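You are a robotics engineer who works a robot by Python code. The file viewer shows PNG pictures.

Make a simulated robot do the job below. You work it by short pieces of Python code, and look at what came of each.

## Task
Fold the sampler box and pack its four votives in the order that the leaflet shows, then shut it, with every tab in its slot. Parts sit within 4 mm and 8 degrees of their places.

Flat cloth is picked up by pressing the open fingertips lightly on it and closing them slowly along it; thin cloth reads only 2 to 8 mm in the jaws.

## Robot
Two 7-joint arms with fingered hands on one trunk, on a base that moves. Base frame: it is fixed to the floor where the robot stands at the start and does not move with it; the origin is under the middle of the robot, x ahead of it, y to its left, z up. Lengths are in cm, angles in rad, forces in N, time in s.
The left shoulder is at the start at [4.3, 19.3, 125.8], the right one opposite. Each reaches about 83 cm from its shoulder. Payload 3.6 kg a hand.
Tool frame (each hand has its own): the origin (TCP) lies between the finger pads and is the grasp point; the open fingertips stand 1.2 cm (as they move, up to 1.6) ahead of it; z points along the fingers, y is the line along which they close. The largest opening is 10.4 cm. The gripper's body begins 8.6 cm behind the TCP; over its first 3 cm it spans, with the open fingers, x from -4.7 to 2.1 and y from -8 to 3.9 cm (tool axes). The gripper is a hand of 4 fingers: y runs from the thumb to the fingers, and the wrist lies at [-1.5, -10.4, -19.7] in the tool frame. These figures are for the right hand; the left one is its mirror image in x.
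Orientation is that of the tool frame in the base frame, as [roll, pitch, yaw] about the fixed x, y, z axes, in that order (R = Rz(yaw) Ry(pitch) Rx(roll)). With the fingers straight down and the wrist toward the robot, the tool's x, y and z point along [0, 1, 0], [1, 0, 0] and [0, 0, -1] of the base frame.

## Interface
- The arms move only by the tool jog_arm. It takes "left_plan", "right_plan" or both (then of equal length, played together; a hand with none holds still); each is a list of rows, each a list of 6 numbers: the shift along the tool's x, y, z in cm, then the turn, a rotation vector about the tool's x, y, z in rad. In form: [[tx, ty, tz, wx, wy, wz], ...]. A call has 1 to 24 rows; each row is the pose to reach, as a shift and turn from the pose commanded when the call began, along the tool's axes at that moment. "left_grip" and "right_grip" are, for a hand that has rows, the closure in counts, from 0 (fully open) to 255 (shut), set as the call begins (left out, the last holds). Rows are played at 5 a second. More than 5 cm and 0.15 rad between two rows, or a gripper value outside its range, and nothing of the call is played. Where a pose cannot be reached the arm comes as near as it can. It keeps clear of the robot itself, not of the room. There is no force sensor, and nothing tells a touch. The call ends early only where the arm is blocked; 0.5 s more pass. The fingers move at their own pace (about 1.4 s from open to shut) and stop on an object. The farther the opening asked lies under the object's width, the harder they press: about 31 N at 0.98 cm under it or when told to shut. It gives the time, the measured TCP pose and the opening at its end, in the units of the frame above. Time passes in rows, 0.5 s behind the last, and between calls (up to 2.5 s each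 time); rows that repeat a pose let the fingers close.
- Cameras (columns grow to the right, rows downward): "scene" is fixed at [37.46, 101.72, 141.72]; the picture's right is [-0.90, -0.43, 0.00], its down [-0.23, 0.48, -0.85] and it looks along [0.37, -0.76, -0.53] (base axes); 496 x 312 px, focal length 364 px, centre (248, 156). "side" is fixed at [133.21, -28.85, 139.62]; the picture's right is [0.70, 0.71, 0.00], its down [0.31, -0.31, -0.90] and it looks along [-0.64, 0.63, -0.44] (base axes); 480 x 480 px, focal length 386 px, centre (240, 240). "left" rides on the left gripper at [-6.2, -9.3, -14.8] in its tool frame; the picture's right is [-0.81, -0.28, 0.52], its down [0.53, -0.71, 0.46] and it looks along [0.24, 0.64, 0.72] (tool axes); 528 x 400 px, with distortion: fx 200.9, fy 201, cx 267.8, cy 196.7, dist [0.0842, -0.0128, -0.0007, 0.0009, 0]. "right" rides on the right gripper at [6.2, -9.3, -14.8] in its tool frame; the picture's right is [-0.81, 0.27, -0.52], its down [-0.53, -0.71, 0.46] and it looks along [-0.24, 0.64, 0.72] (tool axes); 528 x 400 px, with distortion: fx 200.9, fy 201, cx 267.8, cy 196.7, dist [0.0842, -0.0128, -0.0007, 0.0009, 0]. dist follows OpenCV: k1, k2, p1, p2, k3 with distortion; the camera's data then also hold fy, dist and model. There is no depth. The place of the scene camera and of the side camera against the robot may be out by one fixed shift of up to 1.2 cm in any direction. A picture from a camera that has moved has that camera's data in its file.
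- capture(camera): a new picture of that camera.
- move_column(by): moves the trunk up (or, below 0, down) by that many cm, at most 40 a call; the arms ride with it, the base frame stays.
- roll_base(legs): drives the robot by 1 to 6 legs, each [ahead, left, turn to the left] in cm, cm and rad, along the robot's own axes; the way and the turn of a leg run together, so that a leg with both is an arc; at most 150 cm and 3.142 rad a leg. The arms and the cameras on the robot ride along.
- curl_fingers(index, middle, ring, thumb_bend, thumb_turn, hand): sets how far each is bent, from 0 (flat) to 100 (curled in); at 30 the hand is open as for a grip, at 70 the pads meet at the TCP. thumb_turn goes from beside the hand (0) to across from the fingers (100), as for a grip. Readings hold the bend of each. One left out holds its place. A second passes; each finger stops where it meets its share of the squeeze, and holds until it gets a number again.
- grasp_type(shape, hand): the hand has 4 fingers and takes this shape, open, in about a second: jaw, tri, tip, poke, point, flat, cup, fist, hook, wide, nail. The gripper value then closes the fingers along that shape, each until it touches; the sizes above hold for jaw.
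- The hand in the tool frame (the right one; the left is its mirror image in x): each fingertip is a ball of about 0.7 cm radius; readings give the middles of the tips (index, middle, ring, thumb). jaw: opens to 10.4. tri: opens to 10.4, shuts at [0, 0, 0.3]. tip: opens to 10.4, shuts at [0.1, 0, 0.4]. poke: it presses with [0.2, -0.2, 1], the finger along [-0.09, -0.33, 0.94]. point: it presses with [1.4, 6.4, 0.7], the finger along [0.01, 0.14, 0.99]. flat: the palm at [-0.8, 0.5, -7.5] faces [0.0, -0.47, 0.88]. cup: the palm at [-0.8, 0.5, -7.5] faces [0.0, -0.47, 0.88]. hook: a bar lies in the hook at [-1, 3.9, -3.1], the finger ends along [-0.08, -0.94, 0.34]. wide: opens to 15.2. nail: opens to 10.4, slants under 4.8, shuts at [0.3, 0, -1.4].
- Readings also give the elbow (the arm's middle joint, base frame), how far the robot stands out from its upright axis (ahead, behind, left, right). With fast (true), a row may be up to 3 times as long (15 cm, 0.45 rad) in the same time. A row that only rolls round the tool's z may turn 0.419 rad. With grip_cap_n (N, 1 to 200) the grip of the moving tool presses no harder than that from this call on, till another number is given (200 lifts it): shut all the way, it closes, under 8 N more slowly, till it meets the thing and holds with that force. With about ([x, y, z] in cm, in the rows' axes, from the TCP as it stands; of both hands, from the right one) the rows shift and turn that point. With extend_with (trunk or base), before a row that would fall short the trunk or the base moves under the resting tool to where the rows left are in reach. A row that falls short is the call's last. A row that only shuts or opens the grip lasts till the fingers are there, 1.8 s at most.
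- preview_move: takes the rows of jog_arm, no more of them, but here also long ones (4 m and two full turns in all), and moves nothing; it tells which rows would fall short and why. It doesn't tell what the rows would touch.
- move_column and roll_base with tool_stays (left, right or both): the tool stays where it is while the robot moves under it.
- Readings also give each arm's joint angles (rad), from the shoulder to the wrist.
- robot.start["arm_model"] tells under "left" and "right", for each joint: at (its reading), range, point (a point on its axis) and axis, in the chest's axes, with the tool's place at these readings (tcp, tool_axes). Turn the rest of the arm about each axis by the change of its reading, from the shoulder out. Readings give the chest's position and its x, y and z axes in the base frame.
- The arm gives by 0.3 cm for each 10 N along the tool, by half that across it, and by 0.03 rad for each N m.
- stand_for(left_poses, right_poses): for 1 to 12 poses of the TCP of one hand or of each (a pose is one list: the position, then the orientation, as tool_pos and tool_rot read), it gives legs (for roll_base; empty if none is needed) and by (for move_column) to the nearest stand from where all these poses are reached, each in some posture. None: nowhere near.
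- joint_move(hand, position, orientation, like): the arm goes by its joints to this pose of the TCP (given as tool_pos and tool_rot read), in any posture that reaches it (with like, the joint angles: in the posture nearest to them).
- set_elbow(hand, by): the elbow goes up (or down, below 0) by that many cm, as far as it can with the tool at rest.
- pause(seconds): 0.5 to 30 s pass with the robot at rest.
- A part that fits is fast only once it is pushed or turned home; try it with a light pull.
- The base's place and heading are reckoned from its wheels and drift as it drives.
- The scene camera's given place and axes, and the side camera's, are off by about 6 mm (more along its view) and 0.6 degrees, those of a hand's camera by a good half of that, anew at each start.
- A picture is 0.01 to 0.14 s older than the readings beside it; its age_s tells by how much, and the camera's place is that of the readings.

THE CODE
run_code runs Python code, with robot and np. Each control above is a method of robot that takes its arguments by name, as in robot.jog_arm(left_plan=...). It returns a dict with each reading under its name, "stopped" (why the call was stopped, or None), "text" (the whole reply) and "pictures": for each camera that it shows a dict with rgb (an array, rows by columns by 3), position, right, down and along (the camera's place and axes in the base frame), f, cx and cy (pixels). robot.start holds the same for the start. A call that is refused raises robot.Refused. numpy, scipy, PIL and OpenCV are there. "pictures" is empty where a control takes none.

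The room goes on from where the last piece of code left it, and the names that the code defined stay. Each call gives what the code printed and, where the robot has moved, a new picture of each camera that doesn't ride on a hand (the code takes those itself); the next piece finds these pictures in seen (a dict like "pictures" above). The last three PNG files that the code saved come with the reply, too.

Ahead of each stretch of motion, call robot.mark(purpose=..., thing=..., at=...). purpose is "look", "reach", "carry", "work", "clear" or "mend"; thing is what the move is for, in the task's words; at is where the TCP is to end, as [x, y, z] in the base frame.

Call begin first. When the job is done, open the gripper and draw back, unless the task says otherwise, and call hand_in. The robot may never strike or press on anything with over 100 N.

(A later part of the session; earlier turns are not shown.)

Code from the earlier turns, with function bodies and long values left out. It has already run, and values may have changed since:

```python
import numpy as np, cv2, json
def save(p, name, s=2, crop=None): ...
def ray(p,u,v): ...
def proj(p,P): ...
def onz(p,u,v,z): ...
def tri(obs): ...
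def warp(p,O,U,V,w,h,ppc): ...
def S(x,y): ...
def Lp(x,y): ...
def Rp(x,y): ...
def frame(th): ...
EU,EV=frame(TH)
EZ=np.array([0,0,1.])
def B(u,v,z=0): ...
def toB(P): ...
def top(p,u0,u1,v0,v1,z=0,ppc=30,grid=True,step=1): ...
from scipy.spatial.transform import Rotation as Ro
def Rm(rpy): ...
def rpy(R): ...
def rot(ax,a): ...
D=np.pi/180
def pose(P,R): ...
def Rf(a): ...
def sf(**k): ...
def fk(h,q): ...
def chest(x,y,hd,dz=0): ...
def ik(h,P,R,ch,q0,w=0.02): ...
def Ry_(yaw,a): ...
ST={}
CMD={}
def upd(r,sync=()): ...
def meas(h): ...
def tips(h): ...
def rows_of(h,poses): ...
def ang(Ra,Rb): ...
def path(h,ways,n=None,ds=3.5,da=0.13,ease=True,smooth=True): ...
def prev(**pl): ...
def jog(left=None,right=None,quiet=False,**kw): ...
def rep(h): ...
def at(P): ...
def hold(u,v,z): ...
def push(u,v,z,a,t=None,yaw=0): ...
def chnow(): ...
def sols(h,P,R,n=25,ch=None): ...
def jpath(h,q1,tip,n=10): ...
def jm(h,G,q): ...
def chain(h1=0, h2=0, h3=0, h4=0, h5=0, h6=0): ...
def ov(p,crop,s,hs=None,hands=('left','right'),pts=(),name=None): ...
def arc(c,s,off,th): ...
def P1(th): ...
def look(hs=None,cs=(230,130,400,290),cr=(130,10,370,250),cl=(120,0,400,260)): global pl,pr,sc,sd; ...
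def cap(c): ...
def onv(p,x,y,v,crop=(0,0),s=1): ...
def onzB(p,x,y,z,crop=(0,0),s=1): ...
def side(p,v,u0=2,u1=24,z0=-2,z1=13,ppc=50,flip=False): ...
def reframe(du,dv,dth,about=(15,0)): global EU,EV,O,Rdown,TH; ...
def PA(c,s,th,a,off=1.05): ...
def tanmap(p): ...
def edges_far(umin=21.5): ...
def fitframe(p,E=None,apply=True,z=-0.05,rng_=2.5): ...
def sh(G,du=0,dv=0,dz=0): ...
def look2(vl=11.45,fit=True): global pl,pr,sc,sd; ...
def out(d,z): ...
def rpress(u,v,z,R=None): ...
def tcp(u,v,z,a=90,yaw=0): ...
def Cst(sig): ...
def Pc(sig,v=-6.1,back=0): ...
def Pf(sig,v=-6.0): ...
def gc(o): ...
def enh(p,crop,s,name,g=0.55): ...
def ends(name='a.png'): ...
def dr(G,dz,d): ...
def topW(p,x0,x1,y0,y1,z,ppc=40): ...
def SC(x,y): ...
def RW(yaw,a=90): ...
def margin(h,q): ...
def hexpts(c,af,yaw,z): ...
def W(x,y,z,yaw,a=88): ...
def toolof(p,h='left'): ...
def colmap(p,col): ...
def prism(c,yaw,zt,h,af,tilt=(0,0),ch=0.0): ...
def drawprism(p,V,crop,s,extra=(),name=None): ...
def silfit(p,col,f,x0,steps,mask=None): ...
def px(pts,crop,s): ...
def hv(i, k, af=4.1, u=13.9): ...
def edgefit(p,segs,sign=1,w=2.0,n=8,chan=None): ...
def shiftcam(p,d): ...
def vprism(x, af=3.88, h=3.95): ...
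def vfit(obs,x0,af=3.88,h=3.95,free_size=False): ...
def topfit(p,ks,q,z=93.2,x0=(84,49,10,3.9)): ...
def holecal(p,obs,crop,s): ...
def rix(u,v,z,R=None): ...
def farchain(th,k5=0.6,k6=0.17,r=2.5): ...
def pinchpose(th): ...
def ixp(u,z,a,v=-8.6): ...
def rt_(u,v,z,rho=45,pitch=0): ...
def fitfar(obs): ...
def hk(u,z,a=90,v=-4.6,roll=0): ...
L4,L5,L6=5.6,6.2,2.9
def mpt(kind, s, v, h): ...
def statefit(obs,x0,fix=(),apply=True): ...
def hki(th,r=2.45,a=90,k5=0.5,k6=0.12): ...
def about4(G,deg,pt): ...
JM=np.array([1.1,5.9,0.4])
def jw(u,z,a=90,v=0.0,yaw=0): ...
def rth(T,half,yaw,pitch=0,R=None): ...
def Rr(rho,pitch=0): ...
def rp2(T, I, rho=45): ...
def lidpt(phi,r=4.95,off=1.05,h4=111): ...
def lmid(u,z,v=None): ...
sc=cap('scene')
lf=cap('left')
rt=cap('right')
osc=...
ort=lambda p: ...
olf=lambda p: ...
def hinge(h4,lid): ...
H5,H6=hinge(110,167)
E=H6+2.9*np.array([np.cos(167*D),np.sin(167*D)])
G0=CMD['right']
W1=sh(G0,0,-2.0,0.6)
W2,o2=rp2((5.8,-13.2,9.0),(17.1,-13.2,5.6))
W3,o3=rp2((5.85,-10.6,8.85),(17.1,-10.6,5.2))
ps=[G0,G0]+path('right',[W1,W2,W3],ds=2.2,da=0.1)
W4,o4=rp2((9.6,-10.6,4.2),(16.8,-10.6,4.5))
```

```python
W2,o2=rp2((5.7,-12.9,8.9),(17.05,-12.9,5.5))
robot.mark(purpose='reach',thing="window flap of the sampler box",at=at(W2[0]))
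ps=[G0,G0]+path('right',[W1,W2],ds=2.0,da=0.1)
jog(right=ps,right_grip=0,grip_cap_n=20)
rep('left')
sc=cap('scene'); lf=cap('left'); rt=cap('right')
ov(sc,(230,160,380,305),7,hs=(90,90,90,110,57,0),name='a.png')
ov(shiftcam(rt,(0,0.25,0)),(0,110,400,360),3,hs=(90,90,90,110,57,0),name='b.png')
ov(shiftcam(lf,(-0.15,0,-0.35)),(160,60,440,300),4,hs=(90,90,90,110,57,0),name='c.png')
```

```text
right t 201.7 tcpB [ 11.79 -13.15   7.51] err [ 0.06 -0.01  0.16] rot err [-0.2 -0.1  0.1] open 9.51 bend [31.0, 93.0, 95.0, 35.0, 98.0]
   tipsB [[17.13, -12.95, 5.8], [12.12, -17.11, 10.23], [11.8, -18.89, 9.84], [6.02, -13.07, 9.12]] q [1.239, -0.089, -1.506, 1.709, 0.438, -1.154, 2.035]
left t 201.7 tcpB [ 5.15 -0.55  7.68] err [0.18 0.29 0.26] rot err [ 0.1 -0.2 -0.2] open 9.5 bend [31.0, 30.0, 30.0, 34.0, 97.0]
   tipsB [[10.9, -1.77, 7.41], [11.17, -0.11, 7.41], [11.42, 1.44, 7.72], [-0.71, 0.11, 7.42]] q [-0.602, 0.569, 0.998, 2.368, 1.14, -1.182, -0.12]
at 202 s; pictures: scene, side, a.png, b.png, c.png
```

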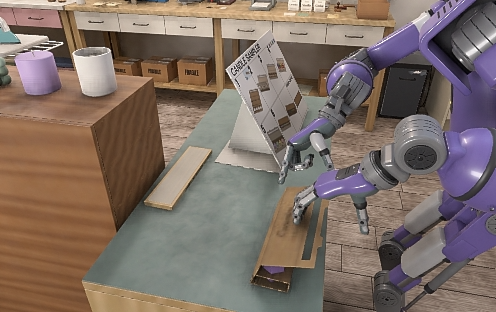

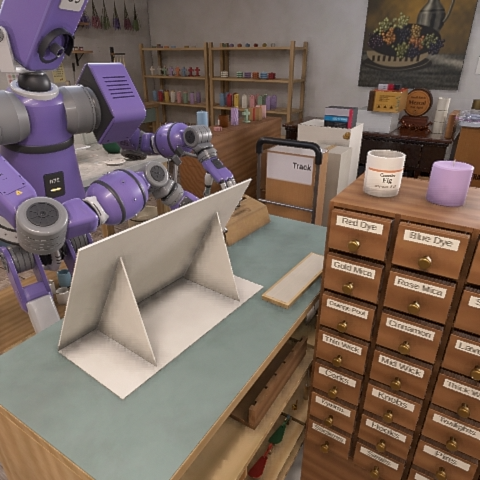

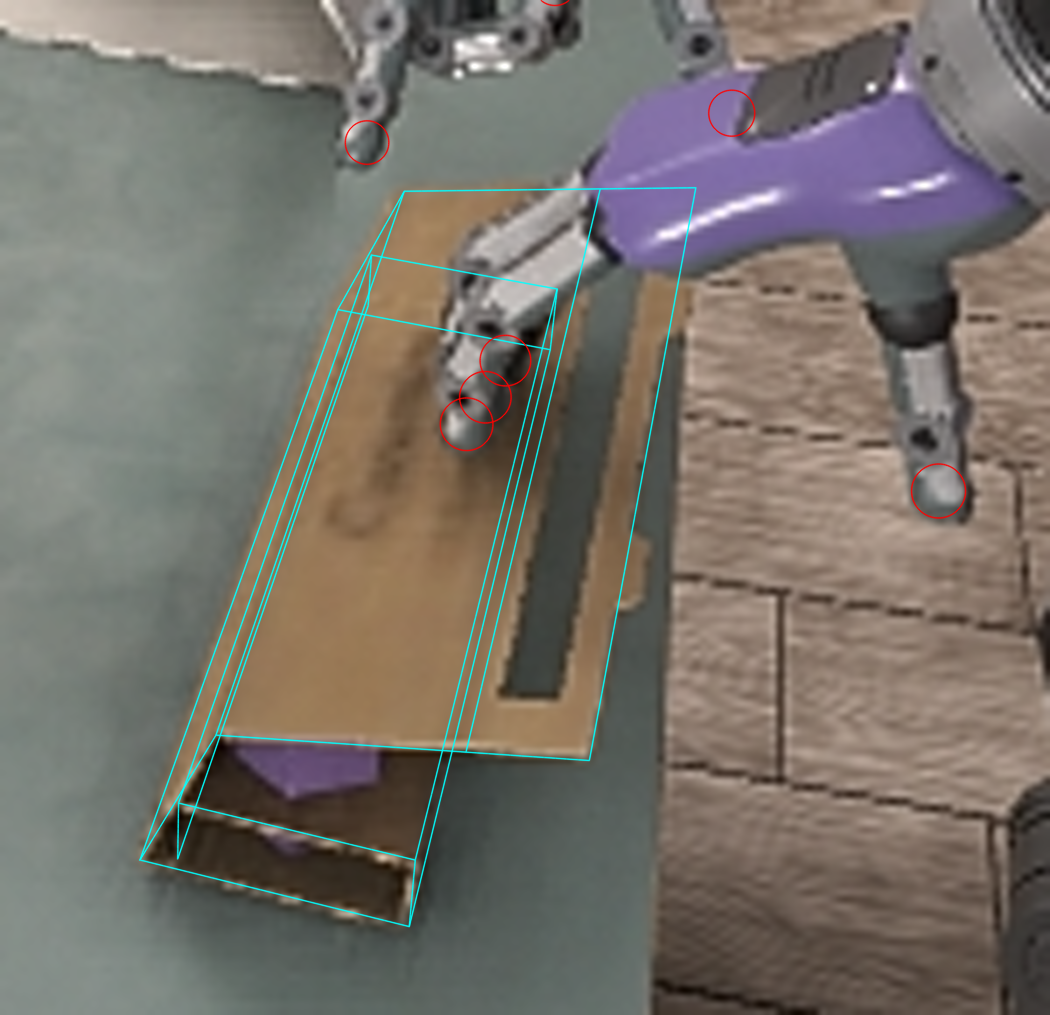

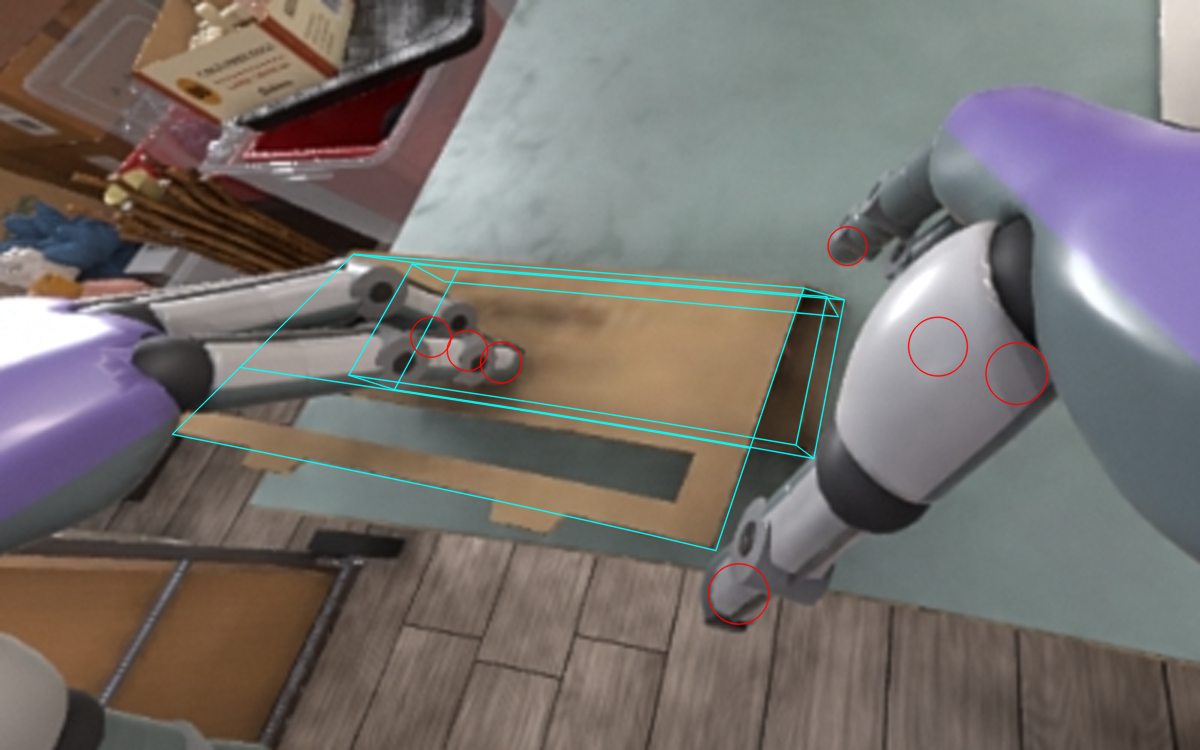

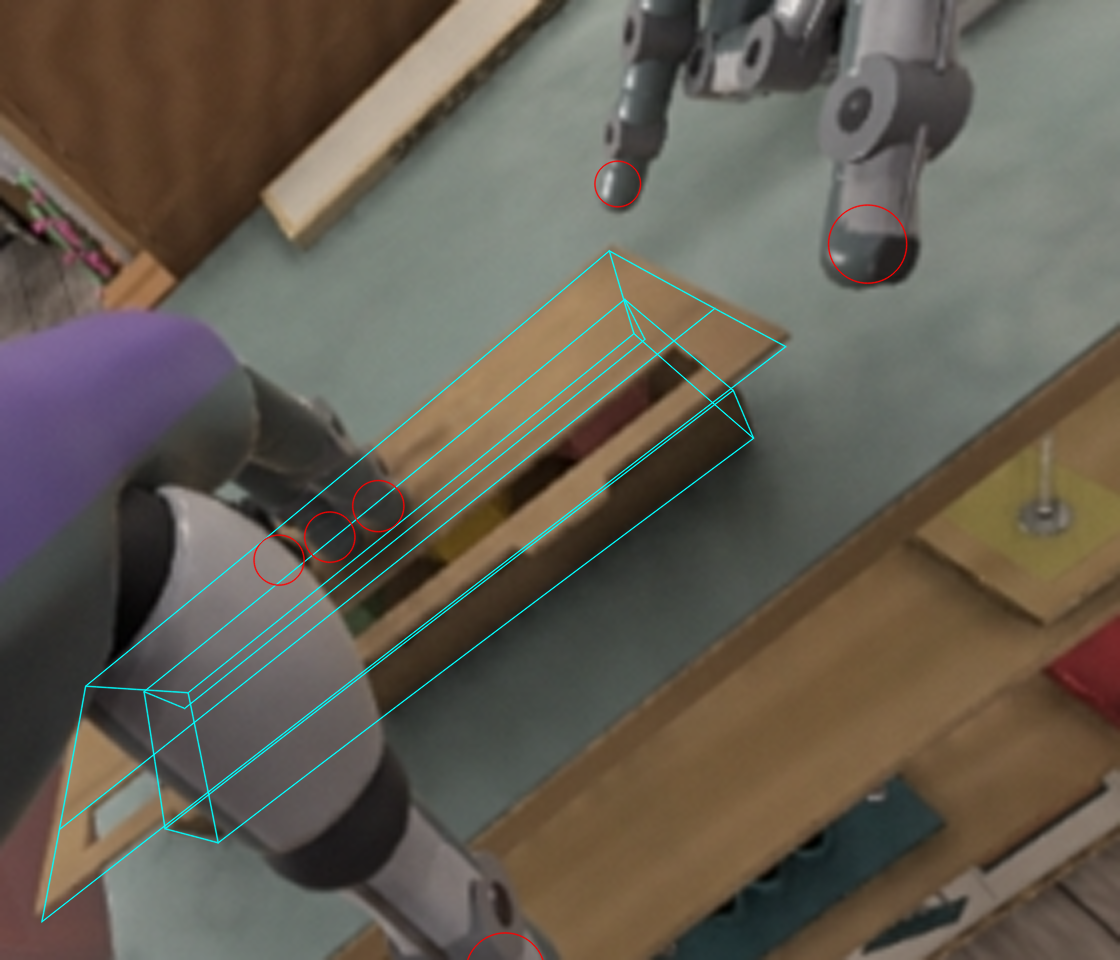

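```python
print(ST['right_fingertips'])
FT=np.array(ST['right_fingertips']); IO,TO=FT[0],FT[3]
IC,TC=np.array([-0.03,3.55,0.38]),np.array([-0.06,-3.82,0.35])
def ftips(d):
    d0=np.linalg.norm(IO-TO); d1=np.linalg.norm(IC-TC); k=(d0-d)/(d0-d1)
    return TO+k*(TC-TO), IO+k*(IC-IO)
def rp3(T,I,rho=45):
    T=np.array(T,float); I=np.array(I,float); d=I-T; L=np.linalg.norm(d); t,i=ftips(min(L,np.linalg.norm(IO-TO)))
    R=Rr(rho,np.arctan2(d[2],d[0])/D); e=R@(i-t); dw=d[0]*EU+d[1]*EV+d[2]*EZ
    R=Ro.align_vectors([dw],[e])[0].as_matrix()@R
    return (B(*((T+I)/2))-R@((t+i)/2),R),L
def thumb_at(h6,h4=109.5,lid=165.5,rad=0.75,roll=0.6):
    H5,H6=hinge(h4,lid); a=(lid+h6)*D; d=np.array([np.cos(a),np.sin(a)]); n=np.array([d[1],-d[0]])
    if h6<45:
        b=(lid-45)*D; return H6+2.9*d+0.15*n+rad*np.array([np.cos(b),np.sin(b)])
    return H6+(2.9-roll*rad*(h6-45)*D)*d+(0.15+rad)*n
for h in(0,15,30,45,60,75,90,105,120):
    T=thumb_at(h); G,L=rp3((T[0],-10.6,T[1]),(16.75,-10.6,4.7)); print(h,np.round(T,2),round(L,2),gc(L-1.45),np.round(toB(G[0]),2))
W3,L=rp3((6.15,-10.6,8.75),(17.1,-10.6,4.95)); print(L,toB(W3[0]))
prev(right=[W3]+[rp3((thumb_at(h)[0],-10.6,thumb_at(h)[1]),(16.75,-10.6,4.7))[0] for h in(15,45,75,120)])
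```

```text
[[0.06, 5.61, 0.22], [-0.91, -0.47, -4.7], [-2.5, -0.66, -5.63], [-0.01, -5.99, 0.14]]
0 [6.48 8.35] 10.9 23 [ 11.83 -10.76   6.6 ]
15 [6.35 7.6 ] 10.8 26 [ 11.76 -10.76   6.24]
30 [6.41 6.85] 10.56 32 [ 11.78 -10.77   5.89]
45 [6.67 6.13] 10.18 41 [ 11.9  -10.77   5.56]
60 [7.04 5.48] 9.74 52 [ 12.07 -10.78   5.26]
75 [7.53 4.96] 9.22 64 [ 12.3  -10.79   5.03]
90 [8.12 4.59] 8.63 79 [ 12.58 -10.8    4.88]
105 [8.75 4.39] 8.01 94 [ 12.88 -10.81   4.82]
120 [9.38 4.36] 7.38 110 [ 13.18 -10.83   4.83]
11.590621208546159 [ 11.84 -10.75   6.89]
every row is in reach
right fingertips at the last pose, as now bent (base frame): [[60.6, 41.0, 92.9], [55.1, 35.9, 95.5], [55.1, 34.2, 95.0], [49.1, 39.1, 92.5]]
at 204 s; pictures: scene, side
```

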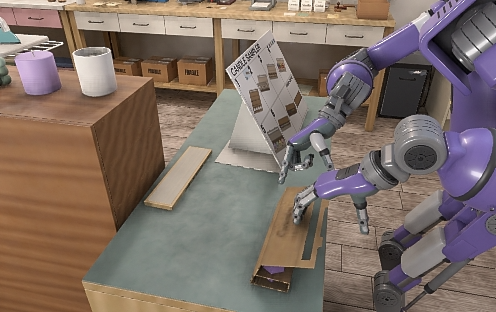

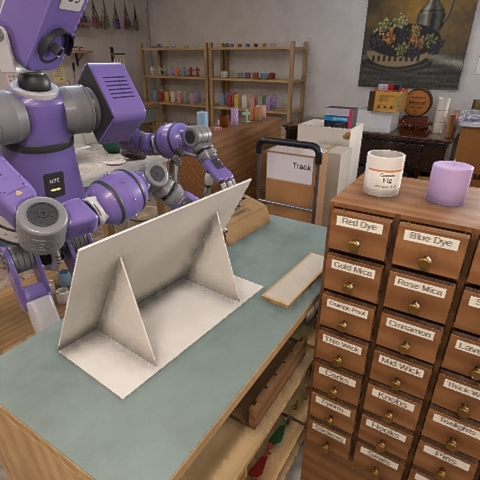

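```python
def fold(h6,I=(16.75,4.65),v=-10.55,dT=(0,0),**k):
    T=thumb_at(h6,**k); G,L=rp3((T[0]+dT[0],v,T[1]+dT[1]),(I[0],v,I[1])); return sh(G,0,0,-0.1),L
W3=sh(rp3((6.15,-10.55,8.75),(17.1,-10.55,4.95))[0],0,0,-0.1)
robot.mark(purpose='reach',thing="window flap of the sampler box",at=at(W3[0]))
jog(right=path('right',[W3],n=3))
G,L=fold(15,dT=(-0.05,0))
robot.mark(purpose='work',thing="window flap of the sampler box",at=at(G[0]))
jog(right=path('right',[G],n=4),right_grip=26,grip_cap_n=12)
print(ST['right_fingertips'])
def look(hs,crs=((230,160,380,305),(0,110,400,360),(160,60,440,300))):
    global sc,lf,rt
    sc=cap('scene'); lf=cap('left'); rt=cap('right')
    ov(sc,crs[0],7,hs=hs,name='a.png')
    ov(shiftcam(rt,(0,0.25,0)),crs[1],3,hs=hs,name='b.png')
    ov(shiftcam(lf,(-0.15,0,-0.35)),crs[2],4,hs=hs,name='c.png')
rep('left'); look((90,90,90,109.5,56,15))
```

```text
right t 205.4 tcpB [ 11.95 -10.77   6.94] err [ 0.11 -0.07  0.15] rot err [0.1 0.1 0.3] open 9.51 bend [31.0, 93.0, 95.0, 35.0, 98.0]
   tipsB [[17.21, -10.59, 4.98], [12.38, -14.73, 9.63], [12.04, -16.52, 9.26], [6.26, -10.66, 8.81]] q [1.222, -0.168, -1.492, 1.59, 0.471, -1.127, 2.016]
right t 206.7 tcpB [ 11.95 -10.55   6.27] err [0.21 0.16 0.16] rot err [-0.1  0.1 -0.2] open 9.59 bend [33.0, 93.0, 95.0, 0.0, 99.0]
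   tipsB [[16.97, -10.31, 4.51], [12.18, -14.51, 8.99], [11.85, -16.29, 8.6], [6.62, -10.3, 7.63]] q [1.22, -0.169, -1.534, 1.599, 0.389, -1.122, 2.056]
[[-0.01, 5.31, 0.44], [-0.91, -0.47, -4.7], [-2.5, -0.66, -5.63], [0.02, -5.5, 0.23]]
left t 206.7 tcpB [ 5.12 -0.54  7.68] err [0.15 0.29 0.26] rot err [-0.  -0.1 -0.2] open 9.56 bend [31.0, 30.0, 30.0, 34.0, 97.0]
   tipsB [[10.87, -1.76, 7.4], [11.07, -0.02, 7.28], [11.39, 1.45, 7.7], [-0.87, 0.19, 7.48]] q [-0.602, 0.569, 1.0, 2.37, 1.14, -1.183, -0.119]
at 207 s; pictures: scene, side, a.png, b.png, c.png
```

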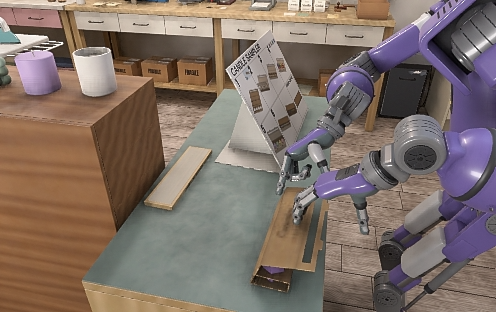

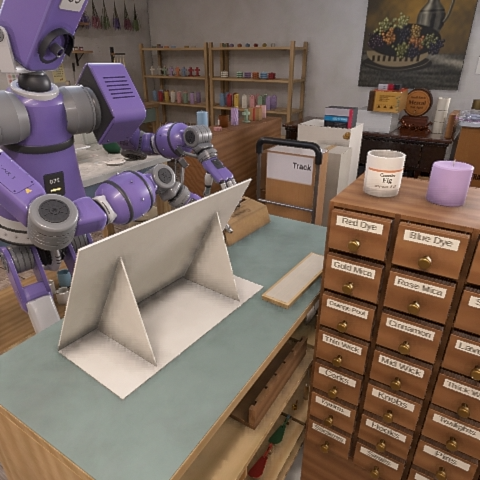

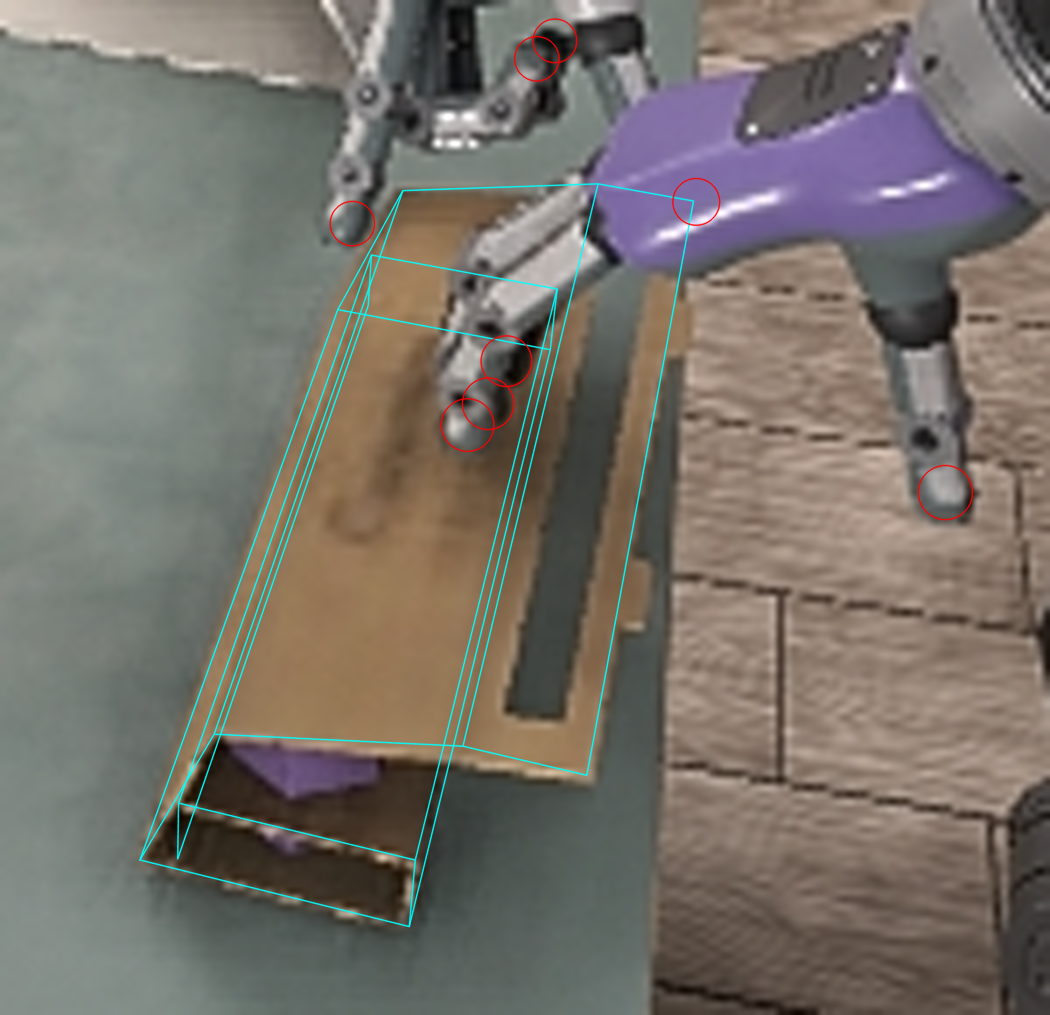

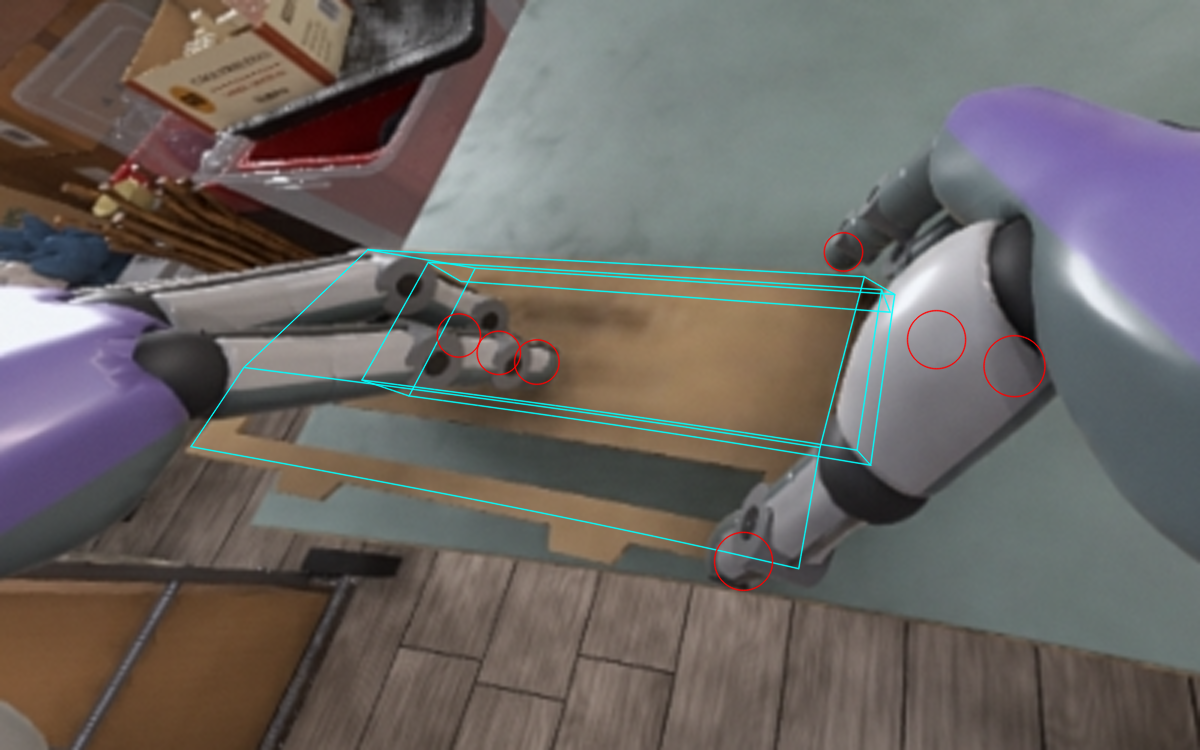

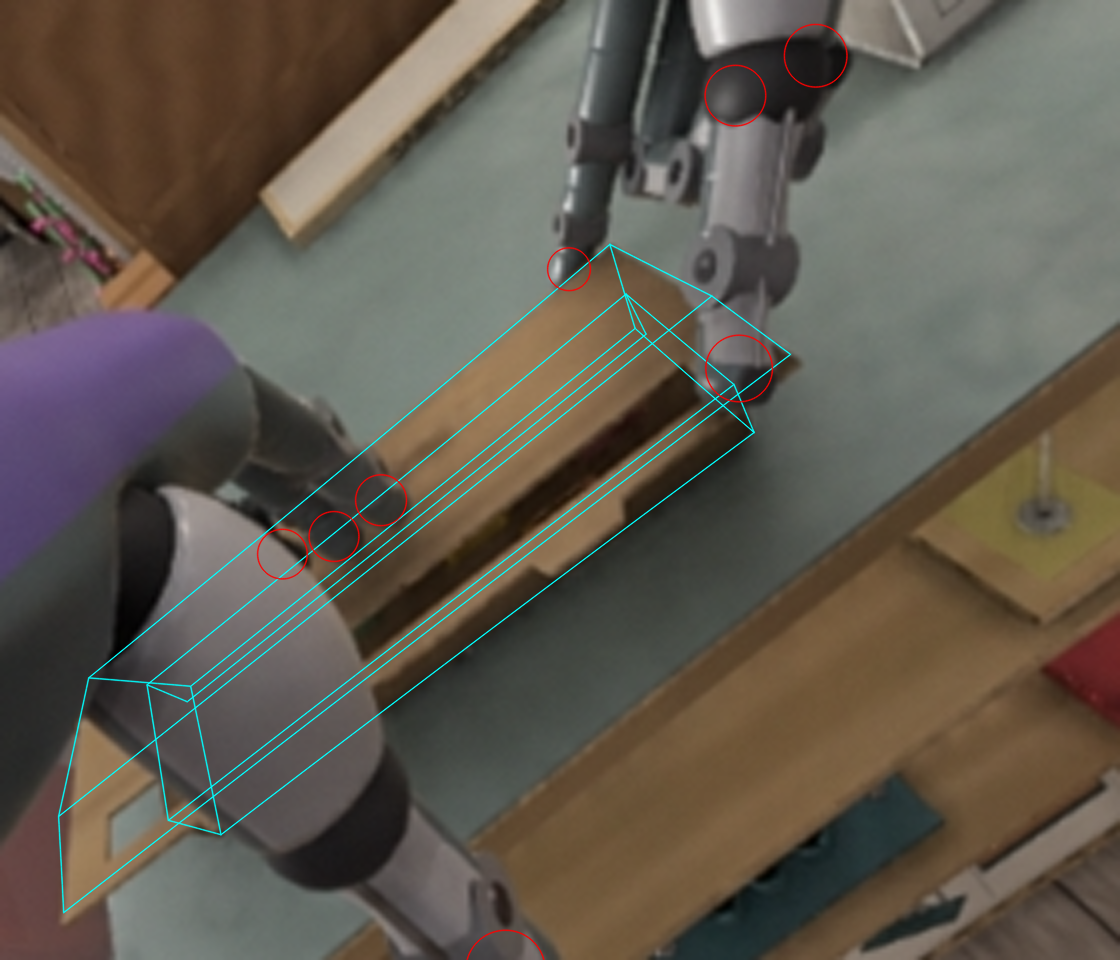

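```python
enh(sc,(240,255,330,305),12,'a.png',0.6)
enh(rt,(50,180,310,330),4,'b.png',0.6)
enh(lf,(280,100,380,190),10,'c.png',0.7)
```

```text
at 207 s; pictures: a.png, b.png, c.png
```

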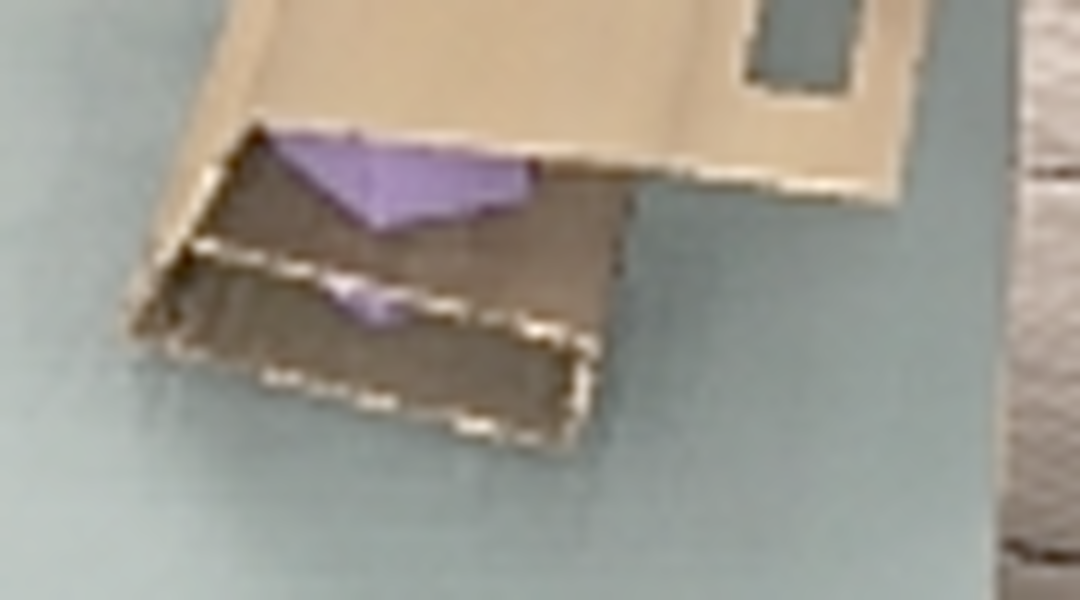

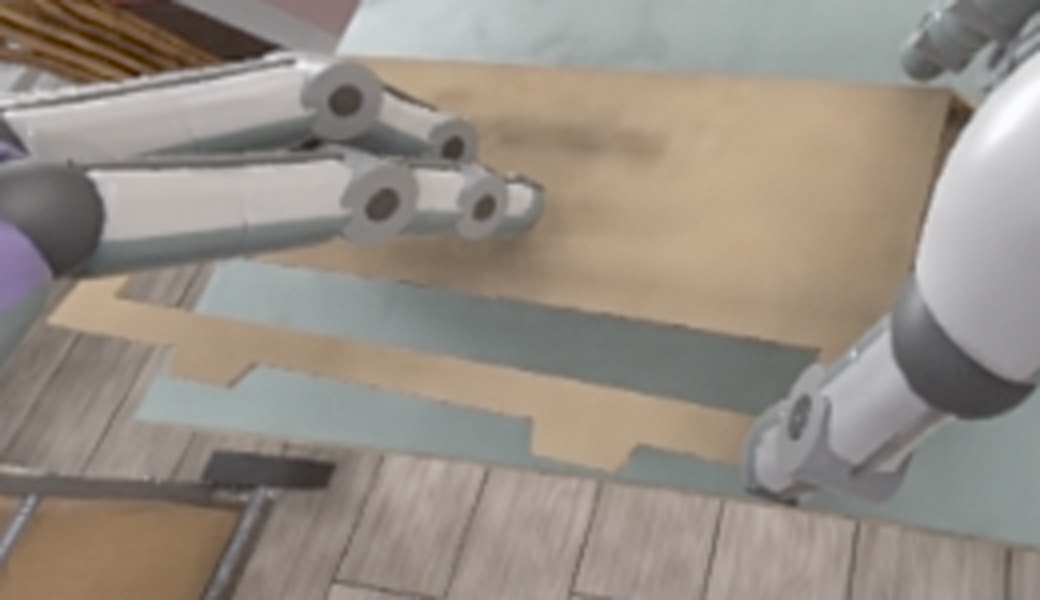

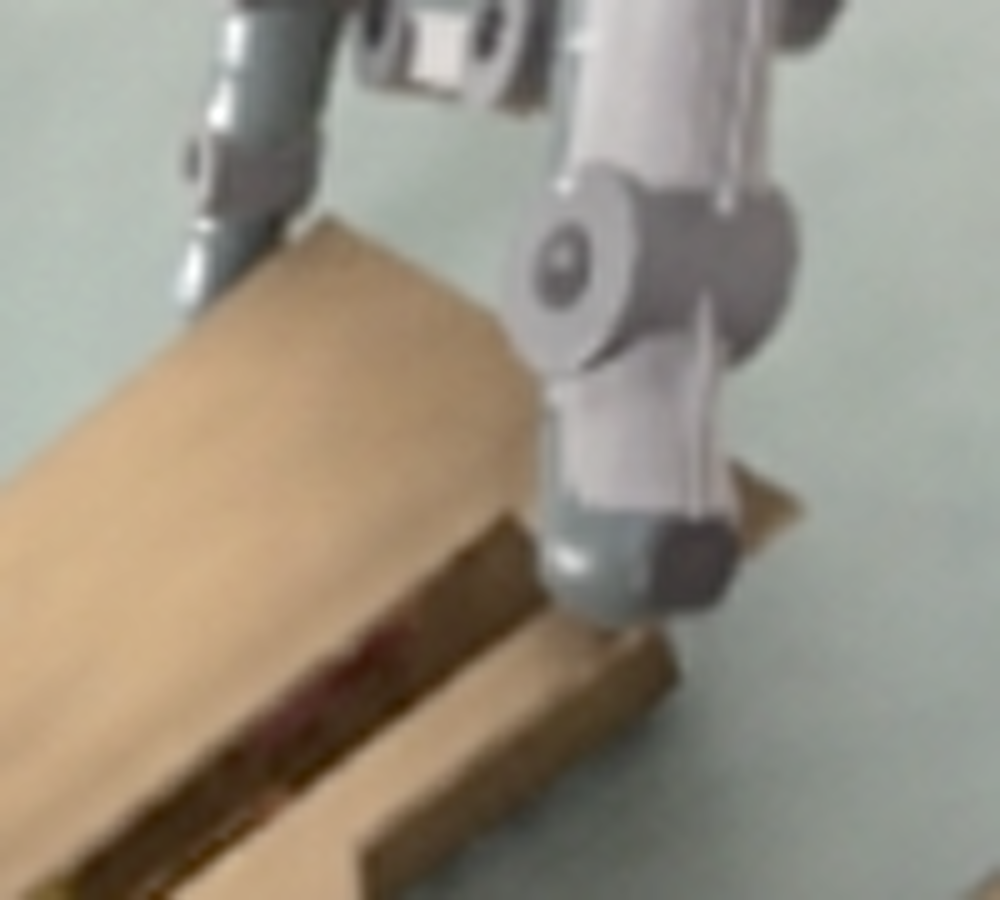

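```python
rts=shiftcam(rt,(0,0.25,0)); lfs=shiftcam(lf,(-0.15,0,-0.35))
osc=(sc,(240,255),12,[(('t',(10.35,0),11.45),(568,443)),(('t',(10.35,2.47),11.45),(592,340)),(('t',(17.5,0),11.45),(130,338)),((4,5.6,11.45),(252,120)),((6,2.9,11.45),(898,200)),((6,0.35,9.9),(745,85)),((6,2.05,9.9),(845,98))])
o1=(rts,(50,180),4,[((4,5.6,-11.45),(950,90)),((6,0.35,-9.9),(822,349)),((6,2.9,11.45),(48,322)),((6,2.05,9.9),(118,298))])
o2=(lfs,(280,100),10,[((4,5.6,-11.45),(332,213)),((6,2.9,-11.45),(806,508)),((6,0.35,-9.9),(511,510))])
x=statefit([osc,o1,o2],[0,0,0,110,57,10],apply=False)
print(np.round(chain(90,90,90,*x[3:6]),2))
```

```text
[ -0.03  -0.03  -0.32 111.09  59.7   -2.06] [ 1.8  0.5  0.6 -0.3 -1.  -0.6  0.2  0.   0.  -0.6 -1.1  0.5  0.7  0.3
  0.6  2.   0.4 -1.   0.5 -0.   0.3  0.1  0.6  0.6 -0.8 -0.4 -0.9  0.5]
[[16.5   0.4 ]
 [16.5   2.5 ]
 [10.5   2.5 ]
 [10.5   0.  ]
 [17.5   0.  ]
 [15.49  5.23]
 [ 9.37  6.22]
 [ 6.52  6.78]]
at 207 s; pictures: none, as the robot has not moved
```

```python
H5,H6=hinge(111,170); print(H5,H6)
def fork(h6,lid=170,h4=111,r=2.55,v=-10.7,rho=75,ci=0,ct=0):
    H5,H6=hinge(h4,lid); a=(lid+h6)*D; d=np.array([np.cos(a),np.sin(a)]); n=np.array([d[1],-d[0]])
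    b=(lid+90+h6/2)*D; I=H6+(0.75+ci)/np.cos(h6/2*D)*np.array([np.cos(b),np.sin(b)])+0.25*np.array([1,-0.17])*max(0,1-h6/60)
    T=H6+r*d+(0.95+ct)*n
    G,L=rp3((T[0],v,T[1]),(I[0],v,I[1]),rho); return G,L,T,I
for h in (0,15,30,45,60,75,90):
    G,L,T,I=fork(h); print(h,np.round(T,2),np.round(I,2),round(L,2),gc(L-1.45),round(np.arctan2(I[1]-T[1],I[0]-T[0])/D))
Gin,L,T,I=fork(0,v=-13.3,ci=0.4,ct=0.4); print(L,T,I,gc(L-1.45))
Gout=sh(CMD['right'],0,-2.8,0.7)
prev(right=[Gout,Gin,fork(0)[0],fork(30)[0],fork(60)[0],fork(75)[0],fork(90)[0]])
G=CMD['left']; print(toB(G[0]+G[1]@JM))
prev(left=[lmid(12.3,6.45,-2.6)])
# hand box corners vs table
for h in (0,60,75):
    P,R=fork(h)[0]
    print(h,[np.round(toB(P+R@np.array(c)),1).tolist() for c in [(-4.7,-8,-8.6),(-4.7,-3,-8.6),(-4.7,3.9,-8.6),(-4.7,3.9,-12),(2.1,7,-6),(-1.5,-10.4,-19.7),(6.2,-9.3,-14.8)]])
```

```text
[15.49  5.23] [9.39 6.3 ]
0 [7.04 7.68] [9.51 5.52] 3.28 210 -41
15 [6.76 7.03] [9.54 5.52] 3.16 213 -29
30 [6.67 6.33] [9.58 5.51] 3.03 216 -16
45 [6.75 5.62] [9.63 5.5 ] 2.87 220 -2
60 [7.02 4.96] [9.68 5.49] 2.72 224 11
75 [7.45 4.4 ] [9.82 5.47] 2.61 227 24
90 [8.01 3.96] [10.    5.44] 2.48 230 37
3.755301026952608 [7.11 8.08] [9.44 5.13] 198
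right hand would fall short: row 7 (row 7: joint 7 at its end (1 is at the shoulder); short by 0.2 cm and 0.105 rad; another posture of the arm reaches the last pose; with extend_with the robot looks for a place from which the rows are in reach)
right fingertips at the last pose, as now bent (base frame): [[55.1, 40.0, 96.1], [51.2, 34.1, 93.1], [51.9, 32.9, 91.8], [46.7, 38.5, 89.8]]
[10.95 -0.38  7.02]
every row is in reach
left fingertips at the last pose, as now bent (base frame): [[52.7, 46.3, 94.8], [52.8, 48.0, 94.6], [52.8, 49.6, 95.0], [40.9, 46.4, 94.8]]
0 [[1.0, -20.8, 10.2], [4.8, -20.7, 6.9], [10.0, -20.7, 2.4], [10.6, -24.0, 3.0], [16.2, -16.4, 4.8], [3.2, -30.7, 16.2], [8.0, -23.9, 20.2]]
60 [[1.1, -20.8, 1.7], [6.0, -20.8, 2.7], [12.8, -20.7, 4.0], [12.6, -24.0, 4.9], [14.6, -16.4, 10.4], [-2.3, -30.7, 7.1], [-2.5, -24.0, 13.3]]
75 [[2.4, -20.8, -0.2], [6.9, -20.8, 1.9], [13.2, -20.7, 4.8], [12.9, -24.0, 5.6], [13.5, -16.4, 11.4], [-2.2, -30.8, 4.3], [-3.8, -24.0, 10.4]]
at 209 s; pictures: scene, side
```

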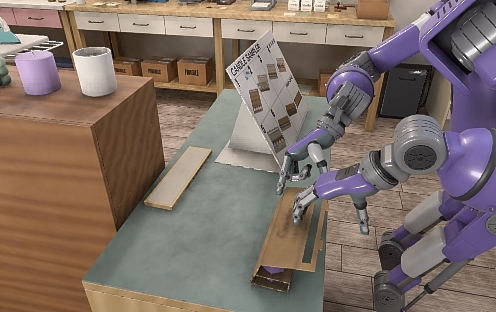

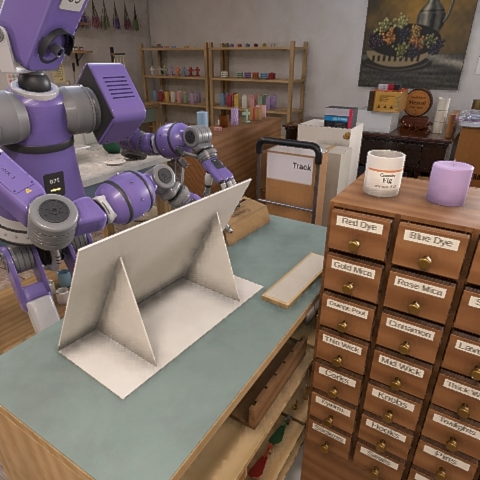

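```python
La=lmid(12.25,7.0,-2.6); Lb=lmid(12.25,6.45,-2.6)
robot.mark(purpose='work',thing="lid of the sampler box",at=at(Lb[0]))
jog(left=path('left',[La,Lb],n=4))
G0=CMD['right']; Ga=sh(G0,0,-0.3,0.9); Gb=sh(G0,0,-2.9,1.1)
Gin,L,T,I=fork(0,v=-13.3,ci=0.4,ct=0.4)
robot.mark(purpose='reach',thing="window flap of the sampler box",at=at(Gin[0]))
jog(right=path('right',[Ga,Gb],n=3),quiet=True)
jog(right=path('right',[Gin],da=0.11),right_grip=198,grip_cap_n=30)
print(ST['right_fingertips']); rep('left')
look((90,90,90,111,59,0))
```

```text
left t 210.5 tcpB [ 6.39 -2.88  7.05] err [0.13 0.17 0.2 ] rot err [ 0.1 -0.1 -0.2] open 9.55 bend [31.0, 30.0, 30.0, 34.0, 97.0]
   tipsB [[12.14, -4.1, 6.77], [12.41, -2.41, 6.65], [12.67, -0.89, 7.07], [0.4, -2.14, 6.85]] q [-0.557, 0.597, 0.904, 2.407, 1.04, -1.187, -0.023]
right t 213.8 tcpB [  8.73 -13.65   6.78] err [0.21 0.12 0.1 ] rot err [ 0.1 -0.2 -0.2] open 2.03 bend [61.0, 93.0, 95.0, 62.0, 100.0]
   tipsB [[9.8, -13.25, 5.31], [8.69, -18.43, 7.34], [7.56, -19.74, 6.67], [7.53, -13.37, 8.22]] q [0.948, 0.063, -1.365, 1.772, 0.564, -0.874, 2.388]
[[0.03, 1.82, 0.4], [-0.91, -0.47, -4.7], [-2.5, -0.66, -5.63], [0.03, -1.87, 0.29]]
left t 213.8 tcpB [ 6.4  -2.88  7.08] err [0.14 0.17 0.23] rot err [ 0.1 -0.3 -0.3] open 9.59 bend [31.0, 30.0, 30.0, 34.0, 97.0]
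   tipsB [[12.15, -4.11, 6.82], [12.39, -2.49, 6.69], [12.68, -0.9, 7.13], [0.41, -2.13, 6.86]] q [-0.571, 0.6, 0.906, 2.409, 1.044, -1.171, -0.017]
at 214 s; pictures: scene, side, a.png, b.png, c.png
```

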